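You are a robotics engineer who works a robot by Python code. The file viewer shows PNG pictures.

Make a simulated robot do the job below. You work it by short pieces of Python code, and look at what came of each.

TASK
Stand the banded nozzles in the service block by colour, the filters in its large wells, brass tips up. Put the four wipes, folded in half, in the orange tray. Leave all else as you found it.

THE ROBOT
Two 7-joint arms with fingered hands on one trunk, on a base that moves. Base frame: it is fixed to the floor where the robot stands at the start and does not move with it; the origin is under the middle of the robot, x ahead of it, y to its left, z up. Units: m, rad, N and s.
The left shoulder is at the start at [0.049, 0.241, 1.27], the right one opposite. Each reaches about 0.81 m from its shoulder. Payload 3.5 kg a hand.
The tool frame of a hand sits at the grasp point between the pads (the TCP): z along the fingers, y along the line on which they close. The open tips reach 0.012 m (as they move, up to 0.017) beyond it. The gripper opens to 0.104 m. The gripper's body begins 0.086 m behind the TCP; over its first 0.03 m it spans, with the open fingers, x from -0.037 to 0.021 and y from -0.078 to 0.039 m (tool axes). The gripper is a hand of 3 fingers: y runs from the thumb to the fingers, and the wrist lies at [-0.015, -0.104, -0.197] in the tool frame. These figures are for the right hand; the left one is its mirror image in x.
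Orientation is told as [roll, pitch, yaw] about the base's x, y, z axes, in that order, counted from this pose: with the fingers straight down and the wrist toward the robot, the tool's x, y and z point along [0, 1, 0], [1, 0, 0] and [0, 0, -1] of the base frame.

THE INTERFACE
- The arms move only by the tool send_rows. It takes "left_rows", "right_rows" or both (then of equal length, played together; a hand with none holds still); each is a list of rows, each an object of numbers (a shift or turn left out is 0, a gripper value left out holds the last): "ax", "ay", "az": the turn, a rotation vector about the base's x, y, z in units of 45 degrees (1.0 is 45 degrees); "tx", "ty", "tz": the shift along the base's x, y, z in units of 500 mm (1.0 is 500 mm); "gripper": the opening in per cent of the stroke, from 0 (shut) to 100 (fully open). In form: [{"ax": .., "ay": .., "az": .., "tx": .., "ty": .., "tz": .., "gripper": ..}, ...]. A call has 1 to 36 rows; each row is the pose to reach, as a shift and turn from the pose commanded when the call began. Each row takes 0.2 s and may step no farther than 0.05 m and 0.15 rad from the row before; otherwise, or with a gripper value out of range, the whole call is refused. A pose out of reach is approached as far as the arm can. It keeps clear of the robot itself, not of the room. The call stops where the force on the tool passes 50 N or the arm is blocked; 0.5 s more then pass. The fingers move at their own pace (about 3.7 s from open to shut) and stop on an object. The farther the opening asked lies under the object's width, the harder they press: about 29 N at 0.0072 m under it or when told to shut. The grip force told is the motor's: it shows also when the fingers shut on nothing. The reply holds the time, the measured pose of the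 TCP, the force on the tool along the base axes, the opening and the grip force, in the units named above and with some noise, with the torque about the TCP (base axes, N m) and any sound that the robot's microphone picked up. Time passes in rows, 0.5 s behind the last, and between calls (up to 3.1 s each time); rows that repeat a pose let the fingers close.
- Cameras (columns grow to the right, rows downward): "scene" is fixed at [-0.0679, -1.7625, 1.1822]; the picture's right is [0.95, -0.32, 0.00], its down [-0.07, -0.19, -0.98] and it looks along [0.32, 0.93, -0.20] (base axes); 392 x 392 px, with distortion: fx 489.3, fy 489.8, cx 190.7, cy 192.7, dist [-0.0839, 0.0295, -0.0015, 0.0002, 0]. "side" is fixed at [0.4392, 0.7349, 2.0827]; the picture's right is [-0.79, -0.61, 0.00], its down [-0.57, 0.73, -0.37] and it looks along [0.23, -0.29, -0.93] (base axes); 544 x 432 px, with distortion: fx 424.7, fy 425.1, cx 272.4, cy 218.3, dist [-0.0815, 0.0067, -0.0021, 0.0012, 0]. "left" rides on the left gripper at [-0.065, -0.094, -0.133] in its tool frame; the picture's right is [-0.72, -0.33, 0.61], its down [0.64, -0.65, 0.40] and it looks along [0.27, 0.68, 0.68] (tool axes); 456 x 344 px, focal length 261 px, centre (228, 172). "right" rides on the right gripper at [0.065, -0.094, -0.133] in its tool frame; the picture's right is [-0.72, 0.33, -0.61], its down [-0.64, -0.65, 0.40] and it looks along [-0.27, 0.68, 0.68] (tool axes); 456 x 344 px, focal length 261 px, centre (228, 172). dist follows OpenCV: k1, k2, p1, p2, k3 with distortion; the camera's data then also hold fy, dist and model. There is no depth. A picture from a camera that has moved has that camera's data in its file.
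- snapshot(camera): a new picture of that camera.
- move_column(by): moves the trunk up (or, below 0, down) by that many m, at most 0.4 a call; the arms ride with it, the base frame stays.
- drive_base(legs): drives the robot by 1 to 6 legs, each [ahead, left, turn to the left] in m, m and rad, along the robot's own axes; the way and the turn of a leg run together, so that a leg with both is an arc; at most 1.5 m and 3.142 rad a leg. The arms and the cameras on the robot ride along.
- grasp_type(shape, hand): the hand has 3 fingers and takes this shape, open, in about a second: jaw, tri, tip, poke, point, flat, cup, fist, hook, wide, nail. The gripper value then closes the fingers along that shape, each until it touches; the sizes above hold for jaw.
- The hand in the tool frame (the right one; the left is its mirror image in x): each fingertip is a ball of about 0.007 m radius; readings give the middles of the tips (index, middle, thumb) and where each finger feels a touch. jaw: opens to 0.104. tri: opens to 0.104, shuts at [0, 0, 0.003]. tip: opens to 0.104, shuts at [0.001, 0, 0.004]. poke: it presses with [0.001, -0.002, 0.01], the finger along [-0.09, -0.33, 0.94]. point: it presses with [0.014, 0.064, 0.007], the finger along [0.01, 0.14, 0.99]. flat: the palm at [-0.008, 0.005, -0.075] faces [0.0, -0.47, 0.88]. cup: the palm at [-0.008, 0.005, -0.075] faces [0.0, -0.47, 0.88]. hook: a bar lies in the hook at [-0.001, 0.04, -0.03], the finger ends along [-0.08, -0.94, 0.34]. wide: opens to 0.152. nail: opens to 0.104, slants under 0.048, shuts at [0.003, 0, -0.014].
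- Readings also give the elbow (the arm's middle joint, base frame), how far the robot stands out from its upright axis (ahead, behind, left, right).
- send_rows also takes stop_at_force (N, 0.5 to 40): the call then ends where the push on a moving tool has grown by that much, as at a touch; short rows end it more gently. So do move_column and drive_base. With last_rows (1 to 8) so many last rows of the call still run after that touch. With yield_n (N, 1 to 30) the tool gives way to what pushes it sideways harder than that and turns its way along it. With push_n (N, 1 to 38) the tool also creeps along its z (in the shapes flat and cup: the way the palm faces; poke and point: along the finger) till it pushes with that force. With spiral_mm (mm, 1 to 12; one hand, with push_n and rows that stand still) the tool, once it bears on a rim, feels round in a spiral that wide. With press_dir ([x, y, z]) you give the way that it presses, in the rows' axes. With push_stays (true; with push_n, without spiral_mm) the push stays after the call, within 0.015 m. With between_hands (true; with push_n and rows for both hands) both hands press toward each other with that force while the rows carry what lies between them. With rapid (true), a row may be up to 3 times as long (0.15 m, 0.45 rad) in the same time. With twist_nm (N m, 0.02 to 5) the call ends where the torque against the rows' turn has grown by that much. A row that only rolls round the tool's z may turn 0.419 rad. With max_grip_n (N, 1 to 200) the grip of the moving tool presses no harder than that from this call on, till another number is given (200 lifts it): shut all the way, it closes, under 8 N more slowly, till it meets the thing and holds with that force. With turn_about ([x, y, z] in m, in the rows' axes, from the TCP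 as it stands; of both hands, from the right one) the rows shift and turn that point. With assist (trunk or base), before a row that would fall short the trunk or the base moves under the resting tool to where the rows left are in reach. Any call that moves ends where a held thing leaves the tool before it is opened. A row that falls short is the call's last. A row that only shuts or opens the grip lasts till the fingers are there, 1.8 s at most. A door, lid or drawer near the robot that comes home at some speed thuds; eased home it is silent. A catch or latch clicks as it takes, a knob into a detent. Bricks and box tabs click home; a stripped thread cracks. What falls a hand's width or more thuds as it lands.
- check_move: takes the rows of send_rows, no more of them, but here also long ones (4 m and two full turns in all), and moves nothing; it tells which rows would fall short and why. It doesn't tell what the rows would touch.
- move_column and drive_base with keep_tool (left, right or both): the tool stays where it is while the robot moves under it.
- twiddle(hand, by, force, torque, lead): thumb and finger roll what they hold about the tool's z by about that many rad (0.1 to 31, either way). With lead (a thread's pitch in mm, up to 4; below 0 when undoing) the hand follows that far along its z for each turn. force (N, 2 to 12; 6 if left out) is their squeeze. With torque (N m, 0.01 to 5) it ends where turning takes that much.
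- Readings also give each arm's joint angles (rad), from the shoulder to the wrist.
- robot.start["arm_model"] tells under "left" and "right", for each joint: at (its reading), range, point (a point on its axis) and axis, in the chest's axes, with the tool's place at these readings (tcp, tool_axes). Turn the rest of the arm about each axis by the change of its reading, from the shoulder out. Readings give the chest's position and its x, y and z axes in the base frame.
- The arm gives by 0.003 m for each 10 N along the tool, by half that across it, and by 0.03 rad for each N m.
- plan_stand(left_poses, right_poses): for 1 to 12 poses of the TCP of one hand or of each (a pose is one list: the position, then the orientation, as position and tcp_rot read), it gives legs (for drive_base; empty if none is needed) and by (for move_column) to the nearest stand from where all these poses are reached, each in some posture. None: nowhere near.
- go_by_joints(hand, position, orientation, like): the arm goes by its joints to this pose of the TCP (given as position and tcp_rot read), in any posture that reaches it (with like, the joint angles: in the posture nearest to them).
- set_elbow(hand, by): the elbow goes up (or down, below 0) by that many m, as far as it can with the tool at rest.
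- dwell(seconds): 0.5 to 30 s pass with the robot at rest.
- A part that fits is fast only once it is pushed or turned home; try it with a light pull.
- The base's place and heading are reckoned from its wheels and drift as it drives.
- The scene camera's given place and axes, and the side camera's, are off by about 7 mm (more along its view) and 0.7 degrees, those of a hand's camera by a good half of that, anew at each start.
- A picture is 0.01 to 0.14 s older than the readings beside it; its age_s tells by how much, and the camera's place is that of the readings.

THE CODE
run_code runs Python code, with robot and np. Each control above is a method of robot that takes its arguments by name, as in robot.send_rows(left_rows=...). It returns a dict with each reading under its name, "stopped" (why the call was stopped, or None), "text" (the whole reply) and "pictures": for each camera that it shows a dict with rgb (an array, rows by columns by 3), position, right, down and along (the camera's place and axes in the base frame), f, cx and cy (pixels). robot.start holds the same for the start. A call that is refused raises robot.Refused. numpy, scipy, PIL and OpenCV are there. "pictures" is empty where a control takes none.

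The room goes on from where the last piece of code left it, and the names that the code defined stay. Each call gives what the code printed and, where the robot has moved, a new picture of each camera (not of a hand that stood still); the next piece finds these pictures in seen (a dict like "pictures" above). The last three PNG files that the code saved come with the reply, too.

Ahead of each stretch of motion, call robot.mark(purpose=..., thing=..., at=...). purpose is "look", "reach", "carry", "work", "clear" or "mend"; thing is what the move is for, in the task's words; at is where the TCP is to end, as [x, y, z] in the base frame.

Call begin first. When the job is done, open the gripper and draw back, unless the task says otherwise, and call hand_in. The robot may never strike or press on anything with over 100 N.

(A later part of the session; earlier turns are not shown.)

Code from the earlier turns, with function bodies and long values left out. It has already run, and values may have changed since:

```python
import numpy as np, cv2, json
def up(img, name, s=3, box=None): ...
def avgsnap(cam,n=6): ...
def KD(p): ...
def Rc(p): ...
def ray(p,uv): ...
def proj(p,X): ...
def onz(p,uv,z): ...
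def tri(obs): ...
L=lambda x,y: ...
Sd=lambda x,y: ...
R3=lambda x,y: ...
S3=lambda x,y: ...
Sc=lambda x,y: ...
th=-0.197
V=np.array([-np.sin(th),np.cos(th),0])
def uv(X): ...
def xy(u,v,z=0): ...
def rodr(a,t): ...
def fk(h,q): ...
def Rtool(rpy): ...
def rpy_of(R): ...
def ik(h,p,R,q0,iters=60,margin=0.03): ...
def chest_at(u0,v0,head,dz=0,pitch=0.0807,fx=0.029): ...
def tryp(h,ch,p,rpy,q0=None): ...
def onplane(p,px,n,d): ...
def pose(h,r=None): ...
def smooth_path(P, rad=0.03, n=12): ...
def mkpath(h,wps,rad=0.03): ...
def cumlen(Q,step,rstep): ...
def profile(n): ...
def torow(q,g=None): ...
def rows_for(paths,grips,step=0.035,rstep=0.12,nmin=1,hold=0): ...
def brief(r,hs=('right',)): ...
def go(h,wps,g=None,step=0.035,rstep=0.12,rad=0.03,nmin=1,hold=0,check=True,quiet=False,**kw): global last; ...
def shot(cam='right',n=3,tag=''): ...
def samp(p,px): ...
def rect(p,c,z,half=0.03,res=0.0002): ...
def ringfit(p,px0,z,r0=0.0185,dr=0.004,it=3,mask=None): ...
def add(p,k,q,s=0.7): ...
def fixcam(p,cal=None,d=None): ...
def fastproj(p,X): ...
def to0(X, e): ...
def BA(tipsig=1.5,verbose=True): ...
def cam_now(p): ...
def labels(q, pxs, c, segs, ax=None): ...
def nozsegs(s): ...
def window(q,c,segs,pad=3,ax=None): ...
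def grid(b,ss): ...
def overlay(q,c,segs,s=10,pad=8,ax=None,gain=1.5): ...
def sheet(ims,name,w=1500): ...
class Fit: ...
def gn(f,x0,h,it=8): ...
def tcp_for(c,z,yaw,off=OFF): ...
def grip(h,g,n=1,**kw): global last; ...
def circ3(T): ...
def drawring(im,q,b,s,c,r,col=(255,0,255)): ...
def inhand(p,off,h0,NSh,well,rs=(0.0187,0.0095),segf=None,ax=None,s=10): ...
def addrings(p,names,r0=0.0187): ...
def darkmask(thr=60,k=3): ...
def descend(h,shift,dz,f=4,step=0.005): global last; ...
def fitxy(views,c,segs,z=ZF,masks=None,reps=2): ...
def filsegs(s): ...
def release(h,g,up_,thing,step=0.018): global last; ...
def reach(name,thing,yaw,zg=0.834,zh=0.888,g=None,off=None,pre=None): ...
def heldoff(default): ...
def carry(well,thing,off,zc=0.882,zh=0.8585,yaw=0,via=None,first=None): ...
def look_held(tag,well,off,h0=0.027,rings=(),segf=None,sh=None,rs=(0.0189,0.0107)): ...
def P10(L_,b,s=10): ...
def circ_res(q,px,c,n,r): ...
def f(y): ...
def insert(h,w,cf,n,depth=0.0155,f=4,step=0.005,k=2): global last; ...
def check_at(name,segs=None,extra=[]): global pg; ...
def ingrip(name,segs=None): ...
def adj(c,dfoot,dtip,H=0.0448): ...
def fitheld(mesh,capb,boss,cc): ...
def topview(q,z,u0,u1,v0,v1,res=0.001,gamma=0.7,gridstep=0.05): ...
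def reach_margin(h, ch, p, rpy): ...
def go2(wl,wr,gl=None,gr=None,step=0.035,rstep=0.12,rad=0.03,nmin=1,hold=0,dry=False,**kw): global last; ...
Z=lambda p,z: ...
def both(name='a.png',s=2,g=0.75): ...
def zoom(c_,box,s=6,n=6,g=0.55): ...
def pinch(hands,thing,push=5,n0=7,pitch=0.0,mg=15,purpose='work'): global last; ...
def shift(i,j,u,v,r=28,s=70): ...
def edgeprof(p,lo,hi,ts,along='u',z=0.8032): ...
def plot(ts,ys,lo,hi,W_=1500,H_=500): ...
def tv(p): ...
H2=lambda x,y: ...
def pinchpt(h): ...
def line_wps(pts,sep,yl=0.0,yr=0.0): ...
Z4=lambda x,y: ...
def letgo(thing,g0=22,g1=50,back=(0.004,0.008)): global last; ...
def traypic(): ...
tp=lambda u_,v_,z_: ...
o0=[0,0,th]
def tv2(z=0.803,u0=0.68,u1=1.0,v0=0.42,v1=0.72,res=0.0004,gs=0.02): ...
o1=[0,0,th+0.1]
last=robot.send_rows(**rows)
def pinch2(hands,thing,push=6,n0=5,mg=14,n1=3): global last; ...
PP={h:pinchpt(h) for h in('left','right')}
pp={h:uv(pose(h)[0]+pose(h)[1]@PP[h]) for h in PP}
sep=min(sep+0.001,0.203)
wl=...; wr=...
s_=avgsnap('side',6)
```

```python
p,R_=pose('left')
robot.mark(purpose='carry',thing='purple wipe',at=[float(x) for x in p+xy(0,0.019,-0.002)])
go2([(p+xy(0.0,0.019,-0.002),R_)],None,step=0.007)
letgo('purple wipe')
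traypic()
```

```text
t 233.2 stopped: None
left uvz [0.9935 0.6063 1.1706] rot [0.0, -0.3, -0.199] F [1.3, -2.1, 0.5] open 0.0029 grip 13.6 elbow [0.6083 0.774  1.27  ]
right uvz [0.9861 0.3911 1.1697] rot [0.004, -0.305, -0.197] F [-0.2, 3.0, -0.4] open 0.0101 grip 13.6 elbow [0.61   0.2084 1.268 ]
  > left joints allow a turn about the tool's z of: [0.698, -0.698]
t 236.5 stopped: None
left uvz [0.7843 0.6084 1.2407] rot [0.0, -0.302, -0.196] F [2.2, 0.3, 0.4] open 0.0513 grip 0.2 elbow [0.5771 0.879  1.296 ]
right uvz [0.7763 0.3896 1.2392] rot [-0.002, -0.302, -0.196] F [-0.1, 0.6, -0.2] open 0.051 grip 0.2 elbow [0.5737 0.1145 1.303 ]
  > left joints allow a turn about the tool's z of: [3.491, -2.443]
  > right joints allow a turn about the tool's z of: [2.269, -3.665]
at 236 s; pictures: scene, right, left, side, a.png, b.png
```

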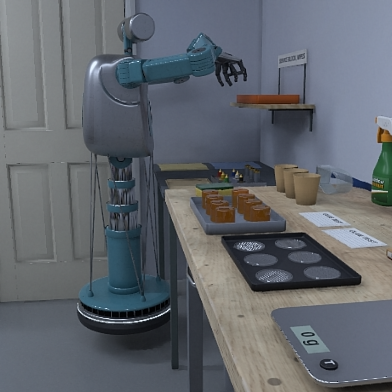

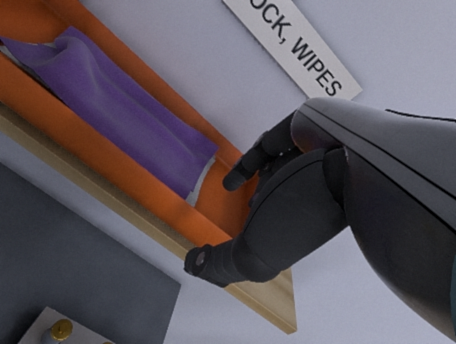

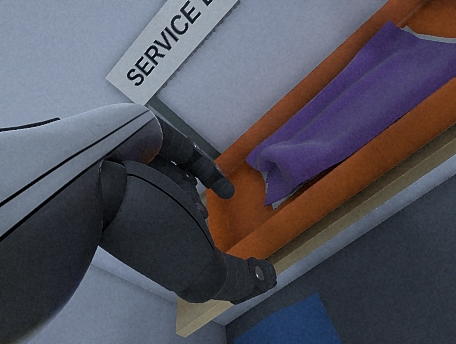

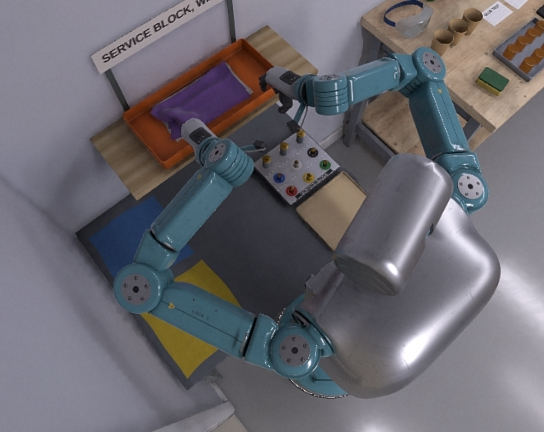

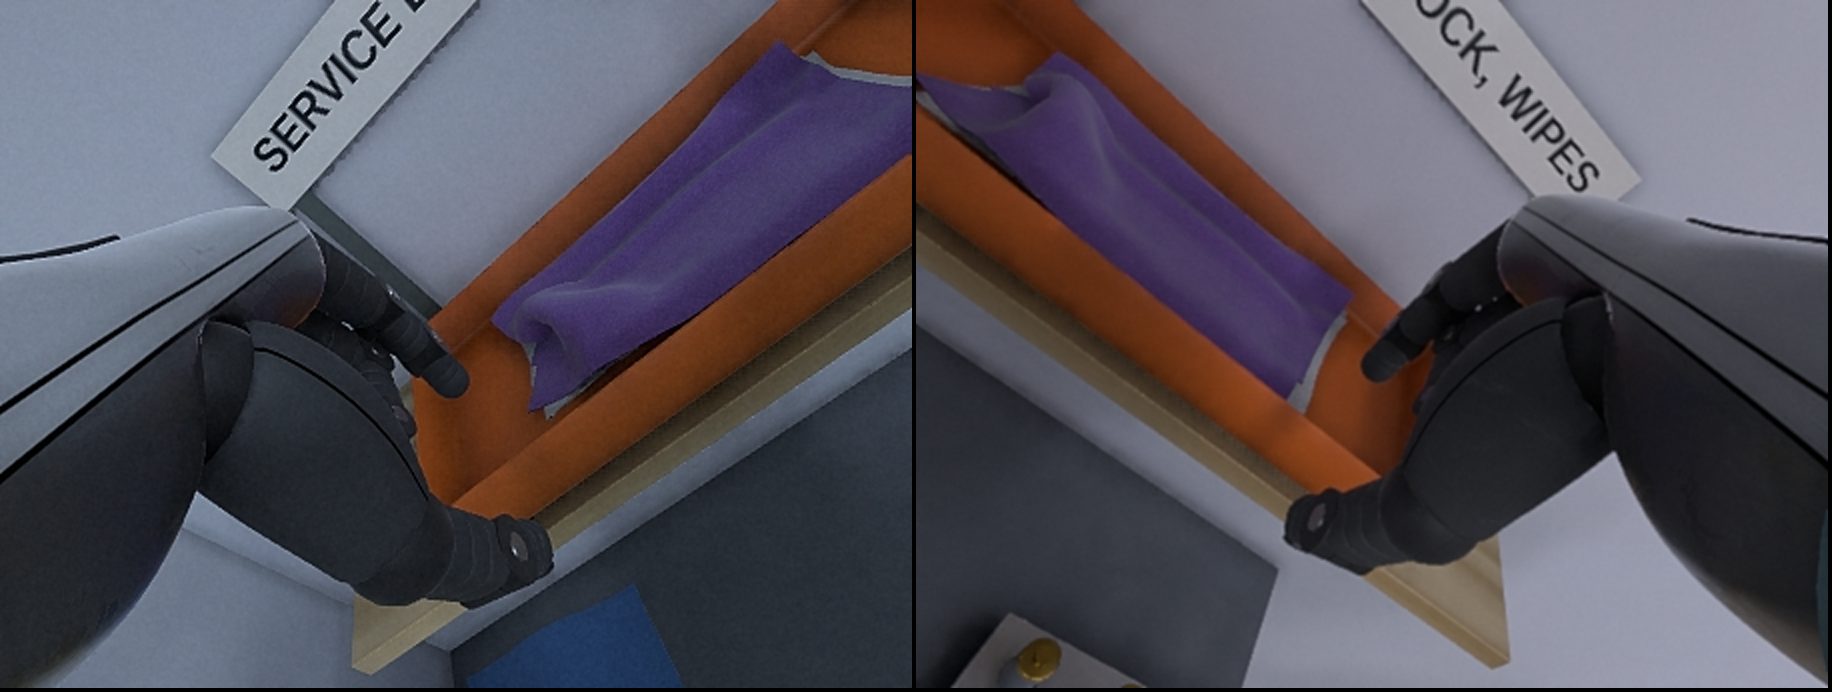

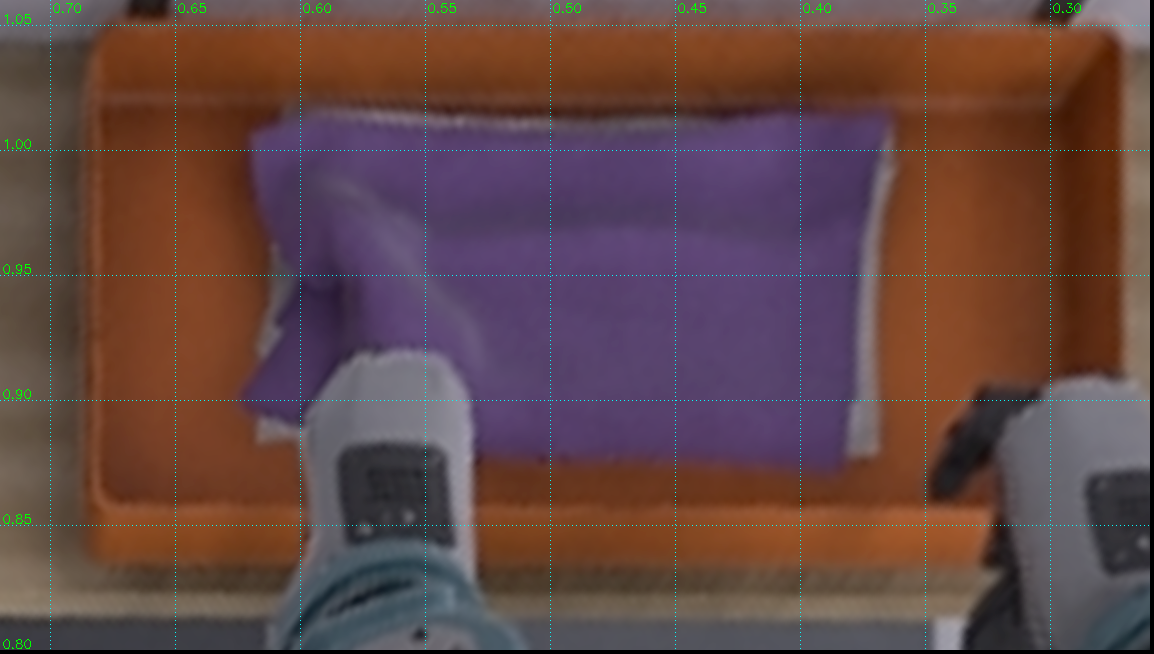

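```python
sheet([zoom('left',(235,110,375,225),s=7,n=8,g=0.6),zoom('right',(0,10,120,125),s=7,n=8,g=0.6)],'a.png',2000)
ims=[]
for h in ['left','right']:
    p=shot(h,5); p['ep']=1; p['cam']=h
    globals()['q_'+h]=cam_now(p)
    ims.append(topview(cam_now(p),1.153,0.84,1.06,0.34,0.68,res=0.0004,gamma=0.6,gridstep=0.02))
sheet(ims,'b.png',1800)
```

```text
at 236 s; pictures: a.png, b.png
```

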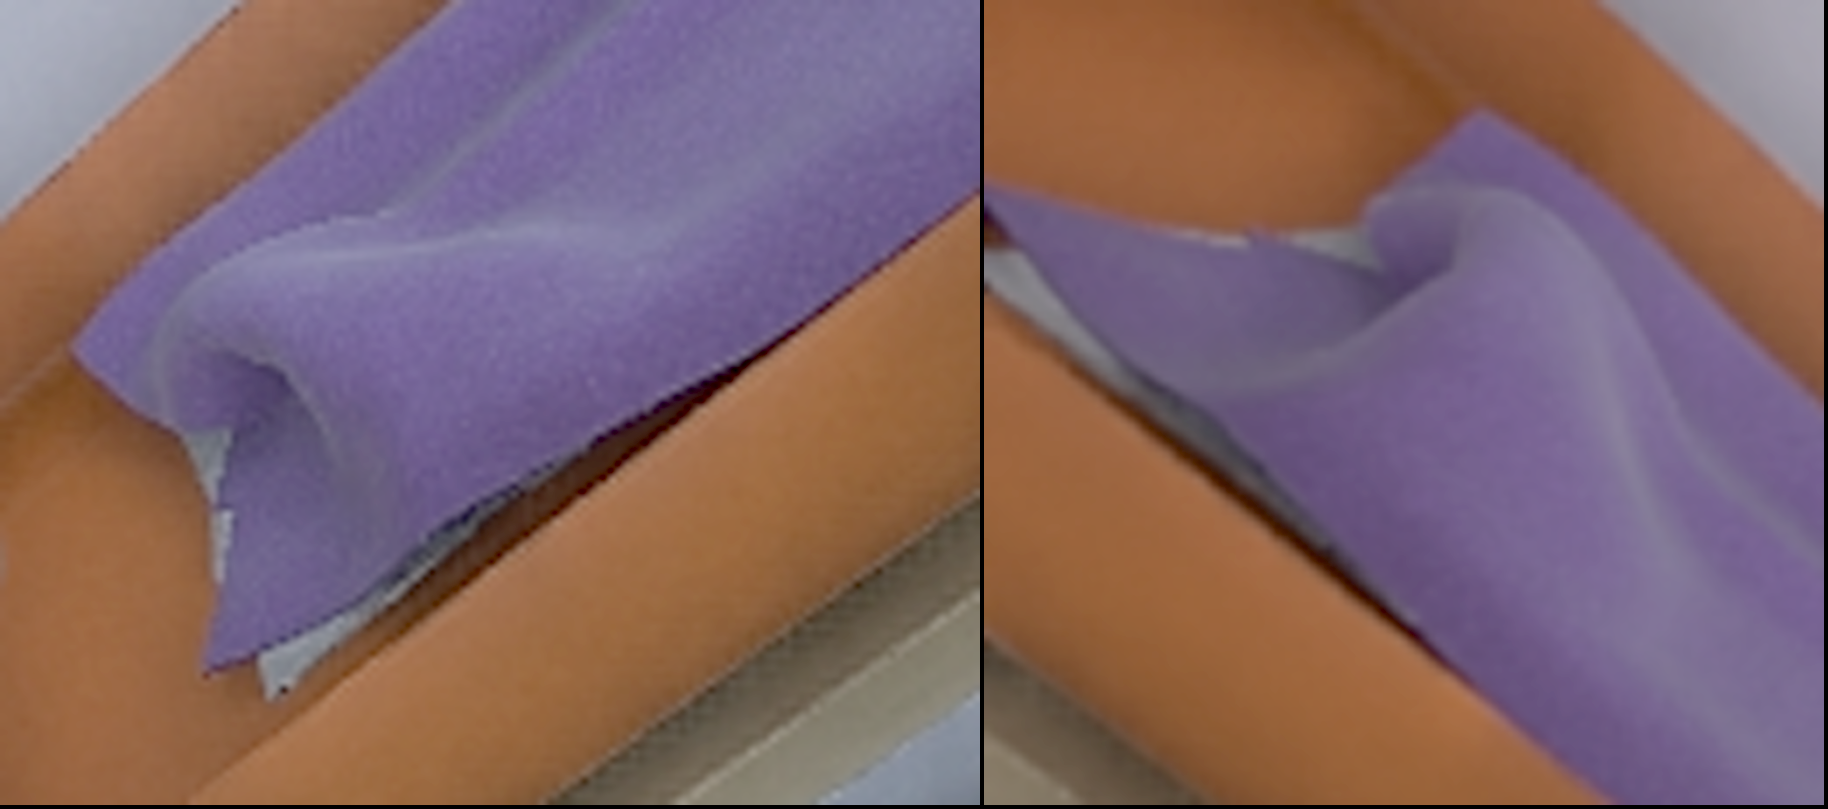

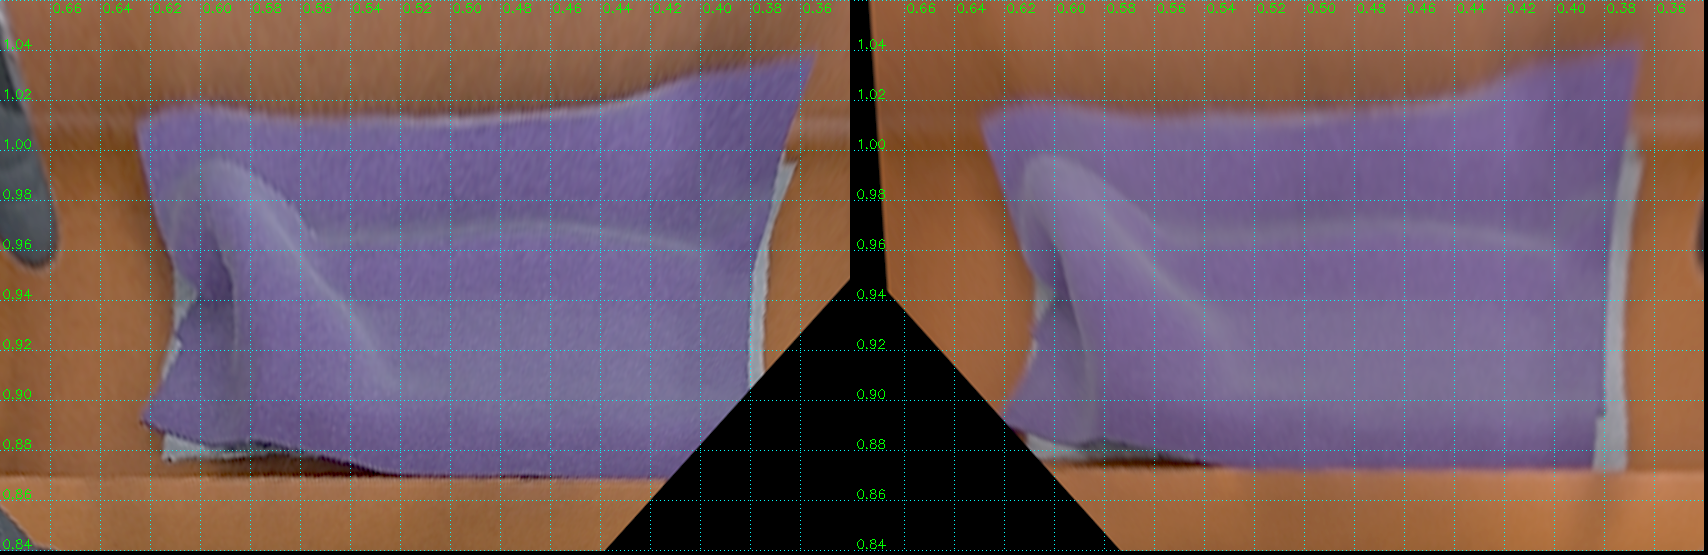

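```python
L=lambda x,y:(235+x/7-0.43,110+y/7-0.43)
Rr=lambda x,y:((x-984)/7-0.43,10+y/7-0.43)
pairs={'fold corner':((75,350),(1480,108)),'P2':((183,433),(1364,222)),'bottom corner':((232,515),(1250,236)),'top corner':((205,675),(975,178)),'under':((235,430),(1380,270))}
for k,(a,b) in pairs.items():
    X,e=tri([(q_left,np.array(L(*a))),(q_right,np.array(Rr(*b)))]); print(k,uv(X),e)
imL=zoom('left',(235,110,375,225),s=7,n=8,g=0.6); imR=zoom('right',(0,10,120,125),s=7,n=8,g=0.6)
pts=[(170,400),(215,350),(260,360),(300,405),(330,460),(235,430),(240,390),(250,260)]
cols=[(255,0,0),(0,255,0),(0,0,255),(255,255,0),(0,255,255),(255,0,255),(255,255,255),(0,0,0)]
for a,c in zip(pts,cols):
    cv2.circle(imL,a,4,c,-1)
    for z in np.arange(1.145,1.2,0.005):
        X=onz(q_left,np.array(L(*a)),z); pxy=proj(q_right,X)[0]
        P=(int((pxy[0]+0.43)*7),int((pxy[1]-10+0.43)*7))
        cv2.circle(imR,P,4 if abs(z-1.15)<1e-6 or abs(z-1.175)<1e-6 else 2,c,-1)
    print(a,uv(onz(q_left,np.array(L(*a)),1.15)),uv(onz(q_left,np.array(L(*a)),1.175)))
sheet([imL,imR],'a.png',2000)
```

```text
fold corner [0.9932 0.6213 1.1613] [array([-0.2, -0.2]), array([-0.3,  0.2])]
P2 [0.9557 0.6106 1.1507] [array([0.2, 0.3]), array([ 0.3, -0.2])]
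bottom corner [0.9245 0.6082 1.1524] [array([-0.5, -0.8]), array([-1. ,  0.7])]
top corner [0.8971 0.6256 1.1492] [array([-0.3, -0.5]), array([-0.7,  0.4])]
under [0.9466 0.6012 1.1504] [array([-0.1, -0.2]), array([-0.2,  0.1])]
(170, 400) [0.9704 0.6105 1.15  ] [0.9289 0.6019 1.175 ]
(215, 350) [0.9738 0.5975 1.15  ] [0.9319 0.5906 1.175 ]
(260, 360) [0.9599 0.5905 1.15  ] [0.9198 0.5845 1.175 ]
(300, 405) [0.9391 0.5881 1.15  ] [0.9018 0.5824 1.175 ]
(330, 460) [0.9199 0.5884 1.15  ] [0.8852 0.5827 1.175 ]
(235, 430) [0.9467 0.6013 1.15  ] [0.9083 0.5938 1.175 ]
(240, 390) [0.9563 0.5968 1.15  ] [0.9167 0.59   1.175 ]
(250, 260) [0.9923 0.582  1.15  ] [0.9479 0.5771 1.175 ]
at 236 s; pictures: a.png
```

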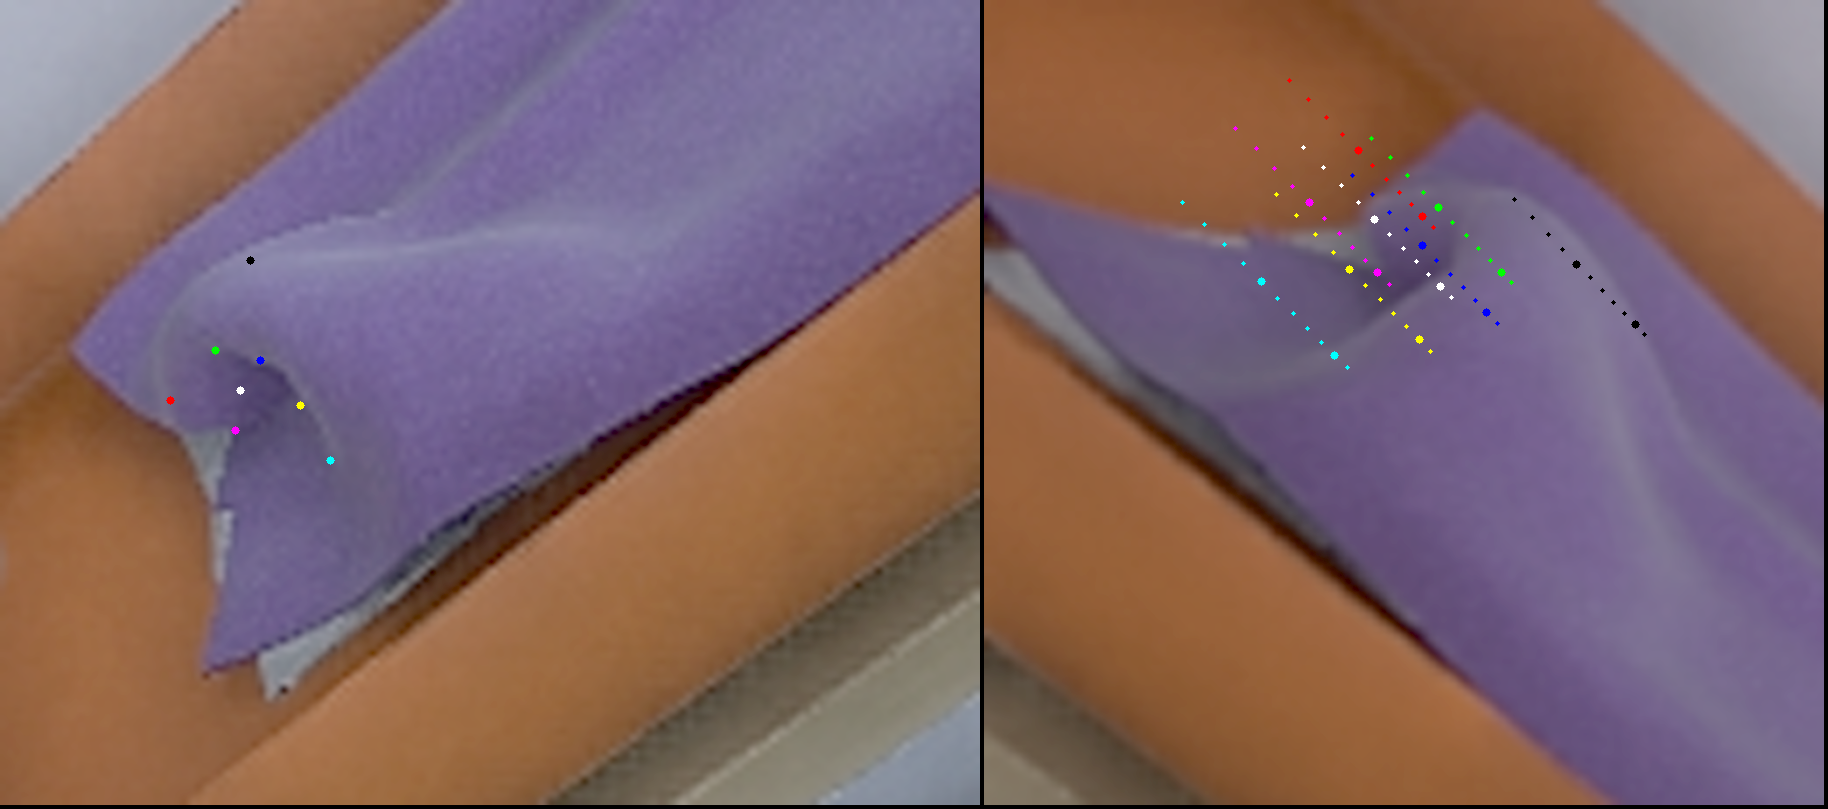

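```python
robot.mark(purpose='mend',thing='purple wipe',at=[float(x) for x in xy(0.968,0.602,1.175)])
last=robot.grasp_type(shape='poke',hand='left')
print(last['left_fingertips'],last['left_shape'])
Rp=rodr(V,-0.38)@Rtool([0,0,th])
tipo=np.array([-0.001,-0.002,0.01])
for nm,T in zip(('index','middle','thumb'),last['left_fingertips']): print(nm,uv(Rp@(np.array(T)-tipo)))
print(uv(Rp@np.array([0.09,-0.33,0.94])))
```

```text
[[-0.0026, 0.0088, 0.0051], [0.0089, -0.0042, -0.0423], [-0.0094, 0.0022, -0.0403]] poke
index [ 0.0082 -0.0016  0.0086]
middle [-0.0214  0.0099  0.0478]
thumb [-0.0148 -0.0084  0.0483]
[ 0.0422  0.09   -0.9953]
at 238 s; pictures: scene, left, side
```

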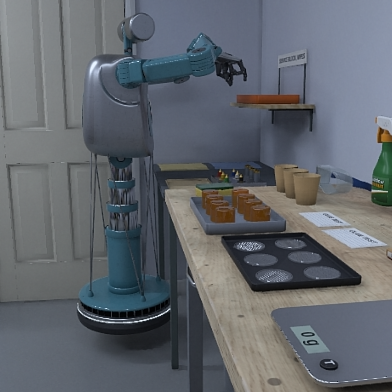

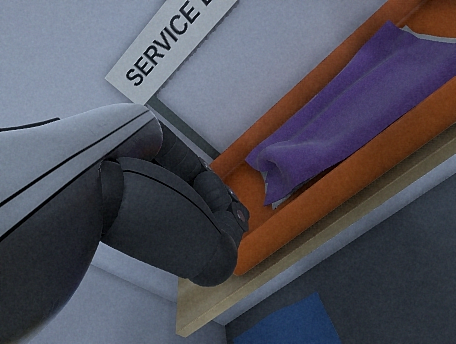

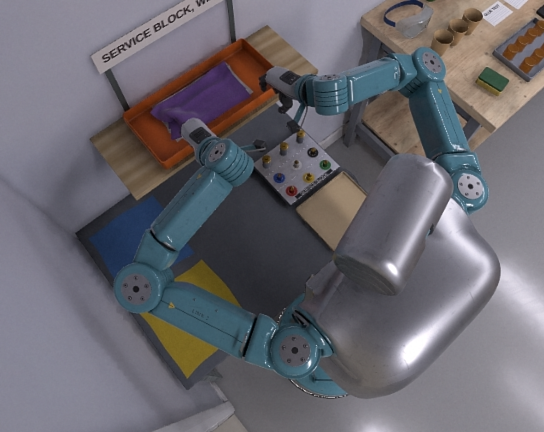

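```python
Rp=rodr(V,-0.33)@Rtool([0,0,th])
ti=np.array([-0.002,0.007,0.005])
tpk=lambda u_,v_,z_: xy(u_,v_,z_)-Rp@ti
robot.mark(purpose='mend',thing='purple wipe',at=[float(x) for x in tpk(0.969,0.603,1.168)])
go2([(tpk(0.93,0.604,1.225),Rp),(tpk(0.972,0.603,1.205),Rp),(tpk(0.969,0.603,1.168),Rp)],None,step=0.025,rad=0.02)
p,R_=pose('left')
for nm,T in zip(('index','middle','thumb'),last['left_fingertips']): print(nm,T,uv(p+R_@np.array(T)))
sheet([zoom('left',(170,110,350,300),s=5,n=6,g=0.6),zoom('right',(0,0,130,130),s=7,n=8,g=0.6)],'a.png',2000)
```

```text
t 240.8 stopped: None
left uvz [0.9609 0.6048 1.17  ] rot [0.002, -0.33, -0.196] F [1.6, 0.9, 0.4] open 0.0 grip 0.0 elbow [0.602  0.8105 1.264 ]
right uvz [0.7762 0.3898 1.2393] rot [-0.002, -0.302, -0.196] F [0.0, 0.4, -0.6] open 0.051 grip 0.0 elbow [0.5737 0.1145 1.304 ]
  > left joints allow a turn about the tool's z of: [1.222, -1.047]
index [-0.0026, 0.0012, 0.0025] [0.9629 0.6022 1.168 ]
middle [0.0096, -0.0038, -0.0467] [0.9422 0.6143 1.213 ]
thumb [-0.0062, -0.0028, -0.0413] [0.9449 0.5985 1.2082]
at 241 s; pictures: scene, left, side, a.png
```

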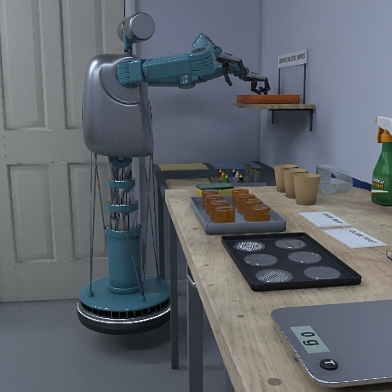

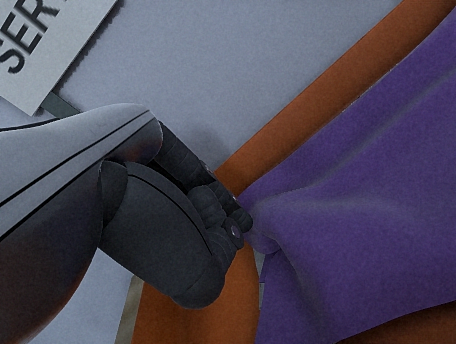

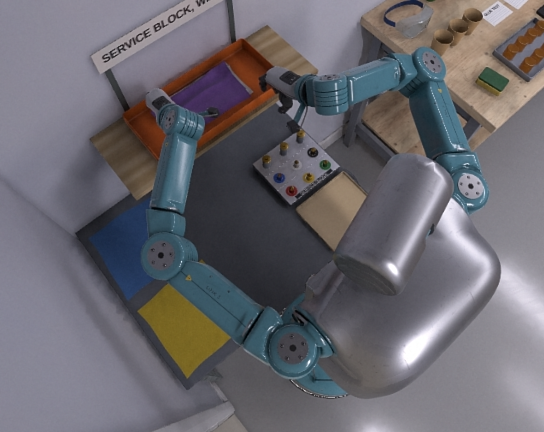

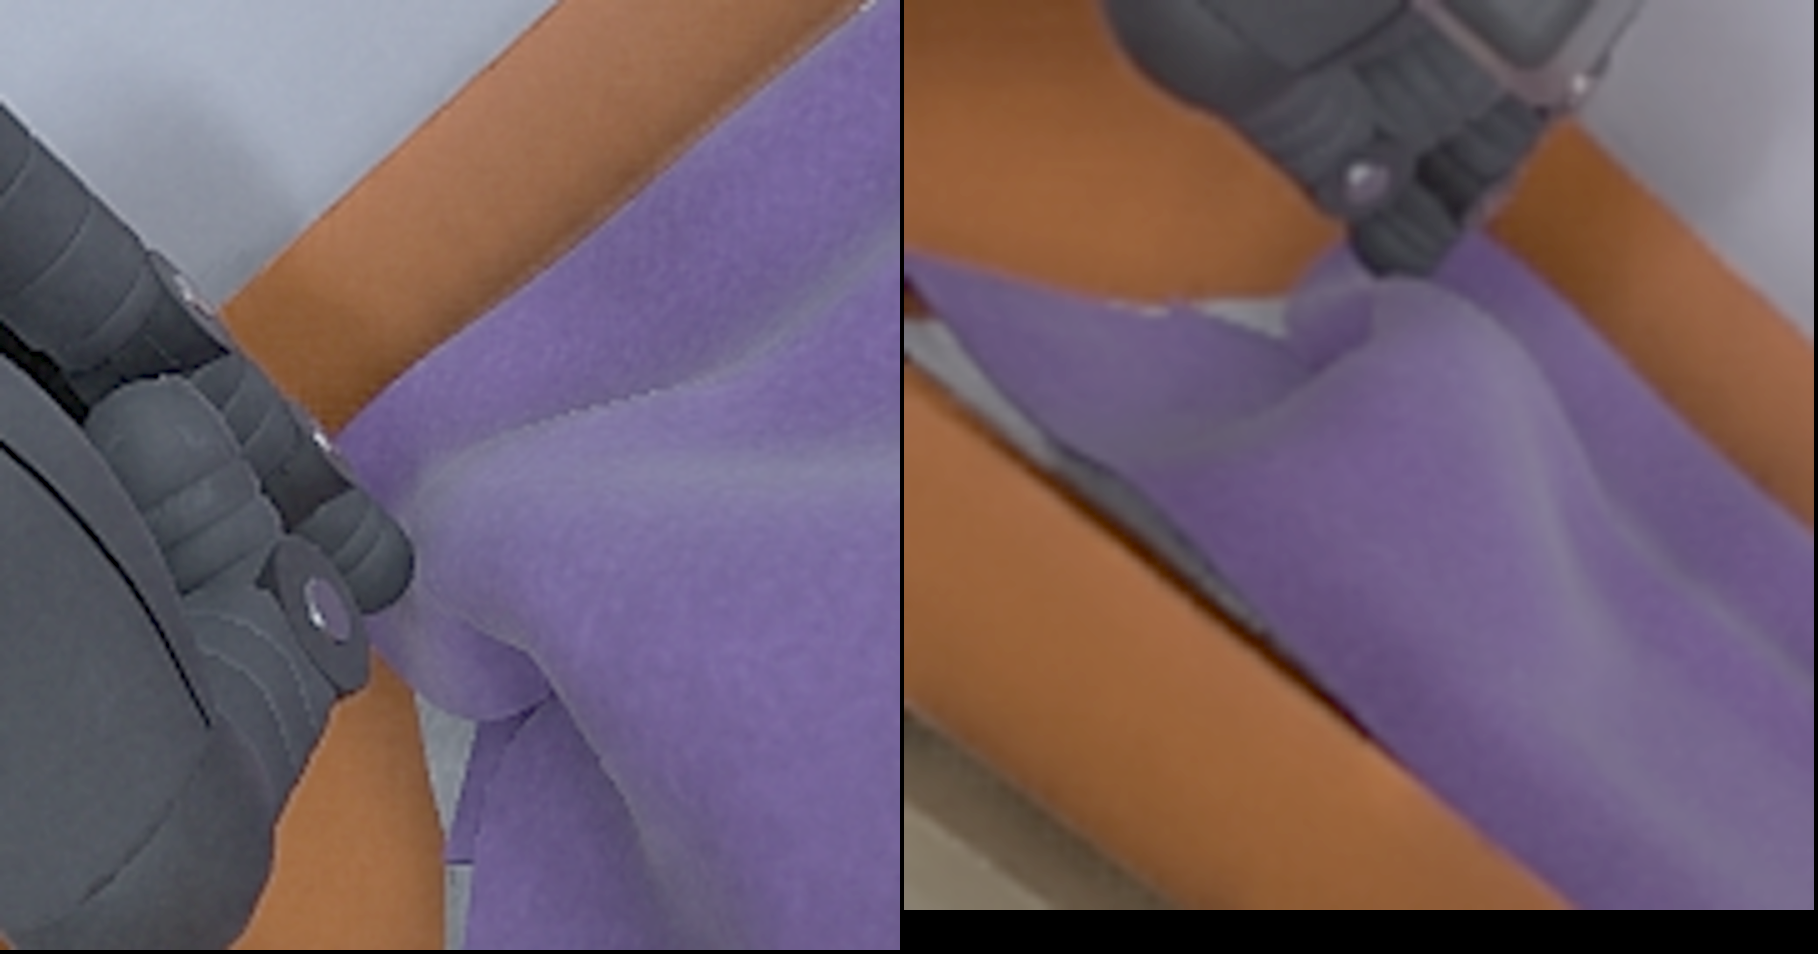

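```python
robot.mark(purpose='mend',thing='purple wipe',at=[float(x) for x in pose('left')[0]+xy(0.042,0.003,-0.009)])
rows=[torow(np.r_[xy(0.001*i,0,0),0,0,0]) for i in range(4)]+[torow(np.r_[xy(0.003+0.005*i,0.0003*i,0),0,0,0]) for i in range(1,9)]
last=robot.send_rows(left_rows=rows,push_n=3); brief(last,('left',))
p,R_=pose('left')
print(uv(p+R_@np.array(last['left_fingertips'][0])))
sheet([zoom('left',(170,110,370,340),s=4,n=6,g=0.6),zoom('right',(0,0,130,130),s=7,n=8,g=0.6)],'a.png',2000)
```

```text
t 243.7 stopped: None
left uvz [1.0032 0.6081 1.1573] rot [0.002, -0.33, -0.197] F [1.2, 0.8, 1.2] open 0.0 grip 0.1 elbow [0.6087 0.7721 1.264 ]
  > left joints allow a turn about the tool's z of: [0.698, -0.698]
[1.0041 0.6057 1.154 ]
at 244 s; pictures: scene, left, side, a.png
```

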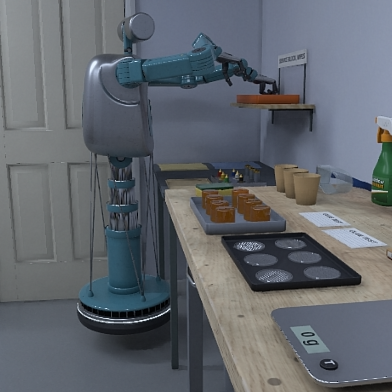

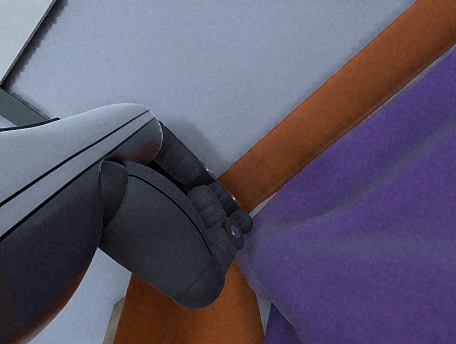

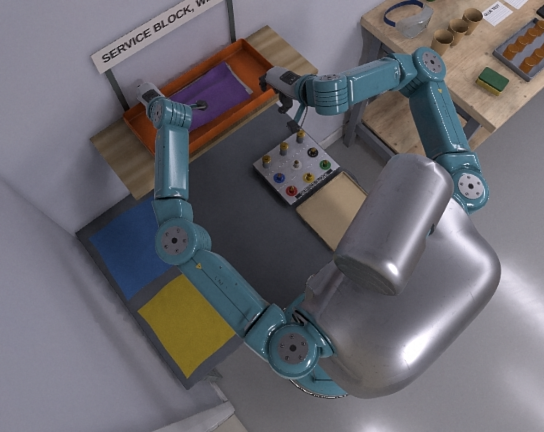

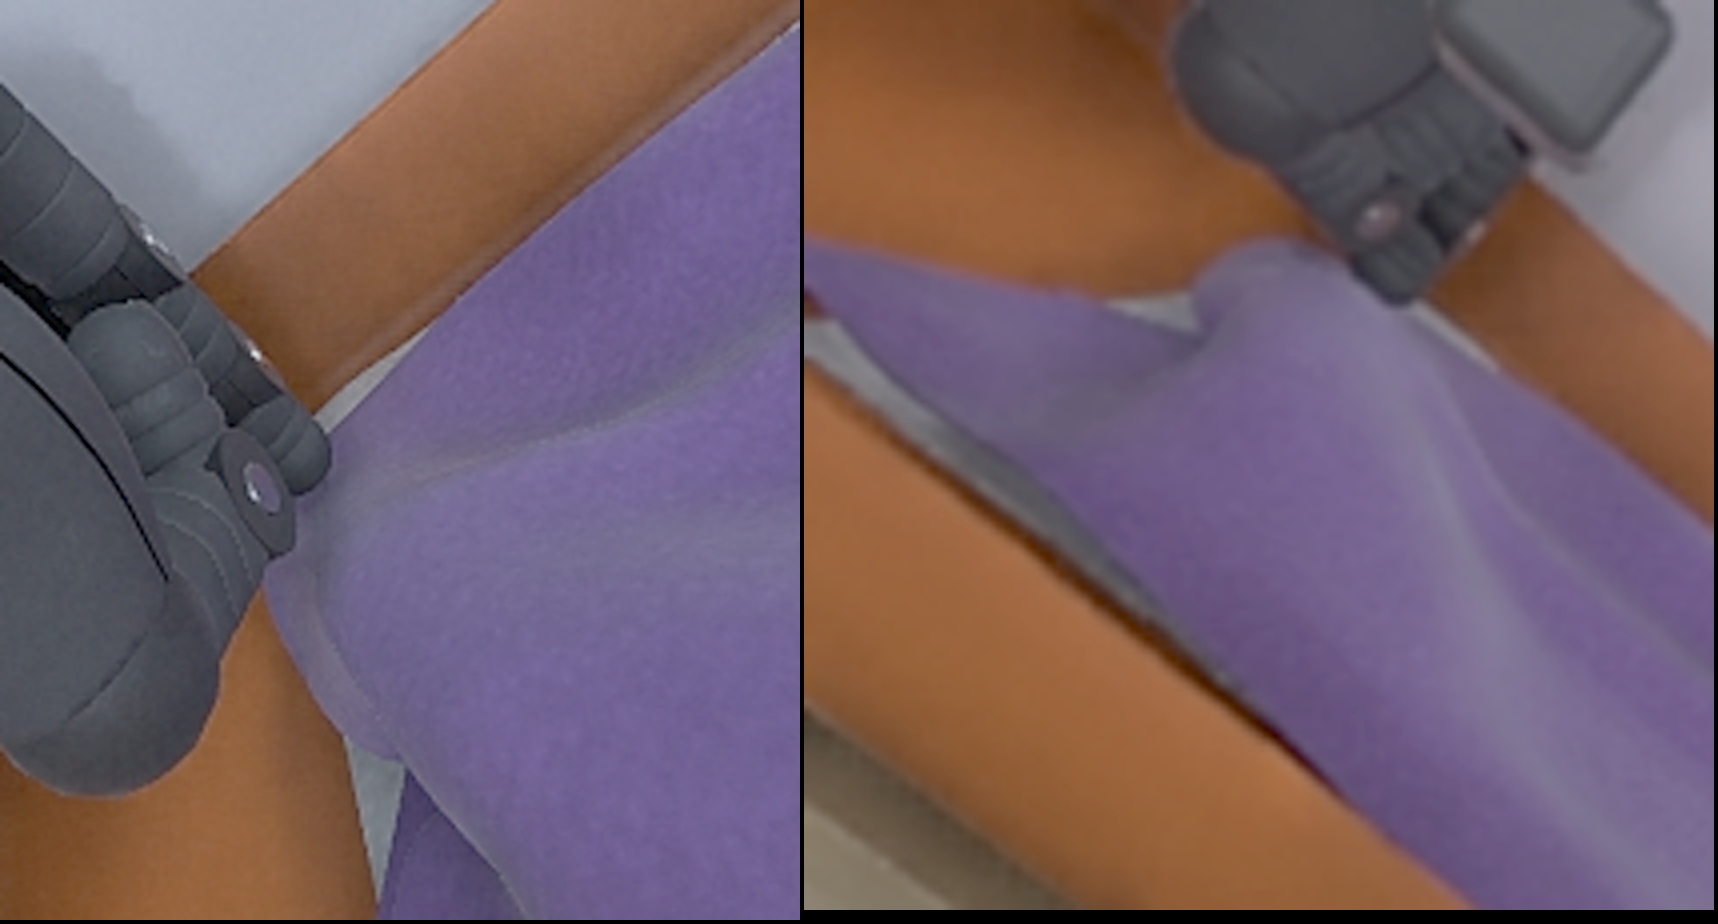

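```python
robot.mark(purpose='clear',thing='purple wipe',at=[float(x) for x in xy(0.80,0.62,1.24)])
go2([(xy(1.0,0.608,1.215),Rp),(xy(0.94,0.612,1.24),Rp),(xy(0.80,0.62,1.24),Rp)],None,step=0.03,rad=0.02)
sheet([zoom('left',(235,110,395,245),s=6,n=8,g=0.6),zoom('right',(0,10,120,125),s=7,n=8,g=0.6)],'a.png',2000)
ims=[]
for h in ['left','right']:
    p=shot(h,5); p['ep']=1; p['cam']=h
    globals()['q_'+h]=cam_now(p)
    ims.append(topview(cam_now(p),1.153,0.84,1.06,0.34,0.68,res=0.0004,gamma=0.6,gridstep=0.02))
sheet(ims,'b.png',1800)
```

```text
t 246.4 stopped: None
left uvz [0.7999 0.6209 1.2391] rot [0.0, -0.332, -0.195] F [2.5, 0.7, -0.5] open 0.0 grip 0.0 elbow [0.5734 0.8874 1.286 ]
right uvz [0.7763 0.3897 1.2392] rot [-0.002, -0.302, -0.197] F [-0.2, 0.7, -0.4] open 0.051 grip 0.0 elbow [0.5737 0.1145 1.303 ]
  > left joints allow a turn about the tool's z of: [2.967, -2.269]
at 246 s; pictures: scene, left, side, a.png, b.png
```

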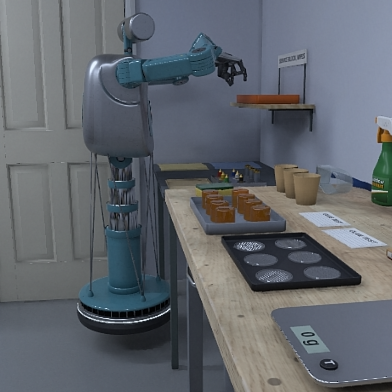

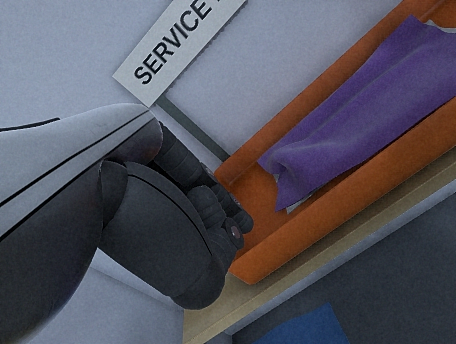

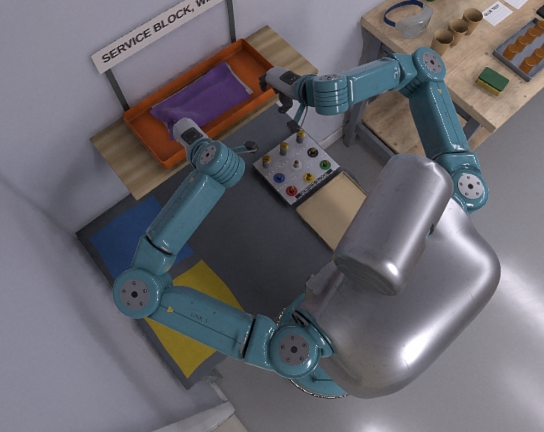

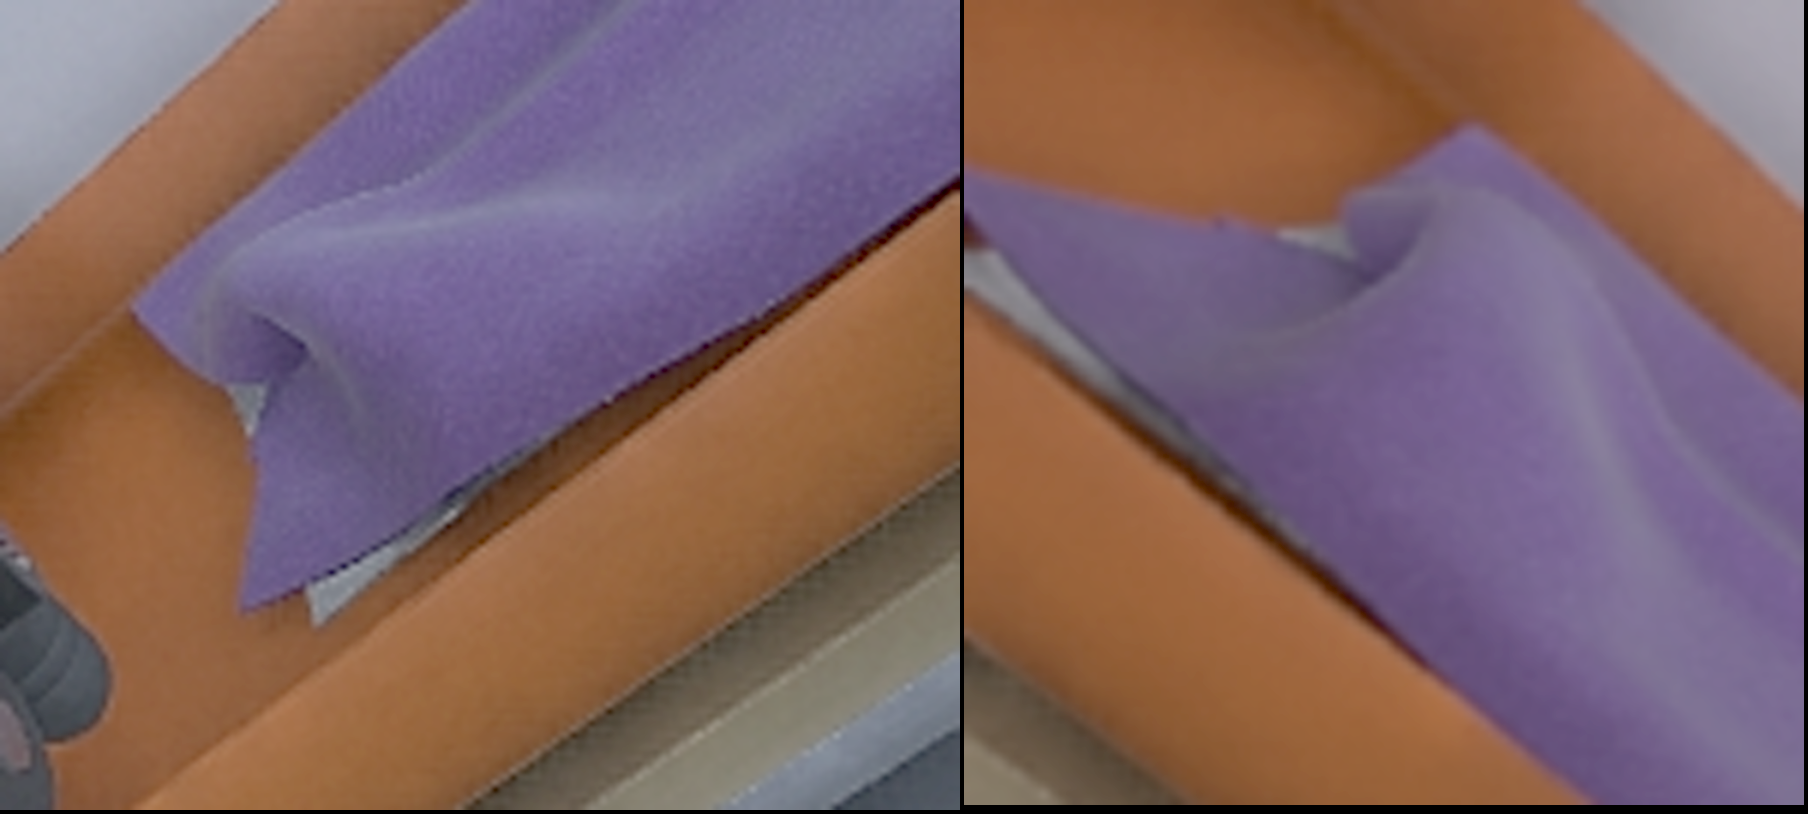

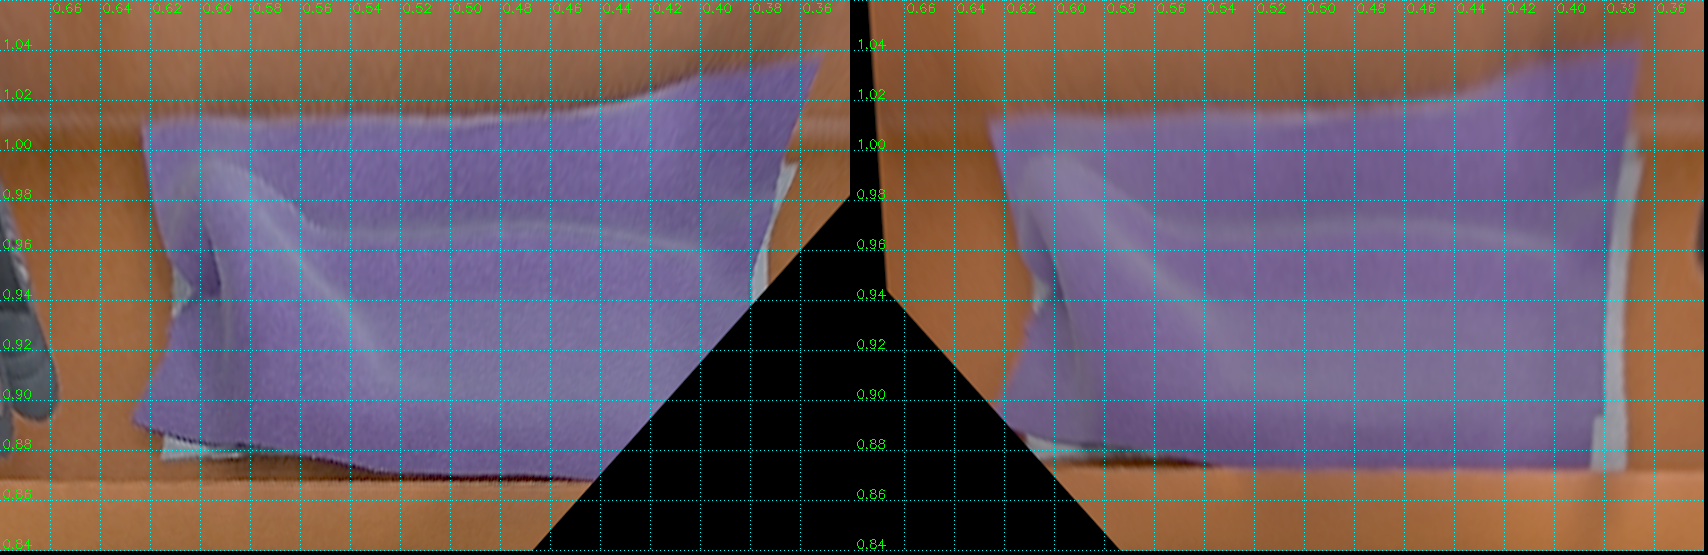

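```python
ob=[0,0,th-0.047]
robot.mark(purpose='reach',thing='blue wipe',at=[float(x) for x in xy(0.851,0.764,0.835)])
last=robot.grasp_type(shape='tip',hand='left')
wl=[(xy(0.745,0.615,1.20),[0,-0.15,th]),(xy(0.745,0.63,0.98),o0),(xy(0.84,0.70,0.875),ob),(xy(0.851,0.764,0.836),ob)]
go2(wl,None,gl=40,step=0.036,rad=0.04)
print(last['left_fingertips'])
p=shot('left',5); p['ep']=1; p['cam']='left'
s_=avgsnap('side',6); s_['cam']='side'; s_['ep']=0
sheet([topview(cam_now(p),0.803,0.70,1.04,0.66,1.02,0.0005,gamma=0.6,gridstep=0.02),topview(cam_now(s_),0.803,0.70,1.04,0.66,1.02,0.0005,gamma=0.7,gridstep=0.02)],'b.png',1600)
```

```text
t 250.9 stopped: None
left uvz [0.8517 0.7637 0.8362] rot [-0.005, -0.003, -0.246] F [-0.2, -0.3, 0.3] open 0.0386 grip 0.0 elbow [0.5234 0.9131 1.141 ]
right uvz [0.7763 0.3898 1.2393] rot [-0.002, -0.302, -0.195] F [-0.2, 0.7, -0.3] open 0.051 grip 0.1 elbow [0.5737 0.1145 1.303 ]
  > left joints allow a turn about the tool's z of: [0.349, -1.571]
[[-0.0004, 0.029, 0.0038], [0.0096, -0.0038, -0.0467], [-0.0001, -0.0294, 0.0029]]
at 251 s; pictures: scene, left, side, b.png
```

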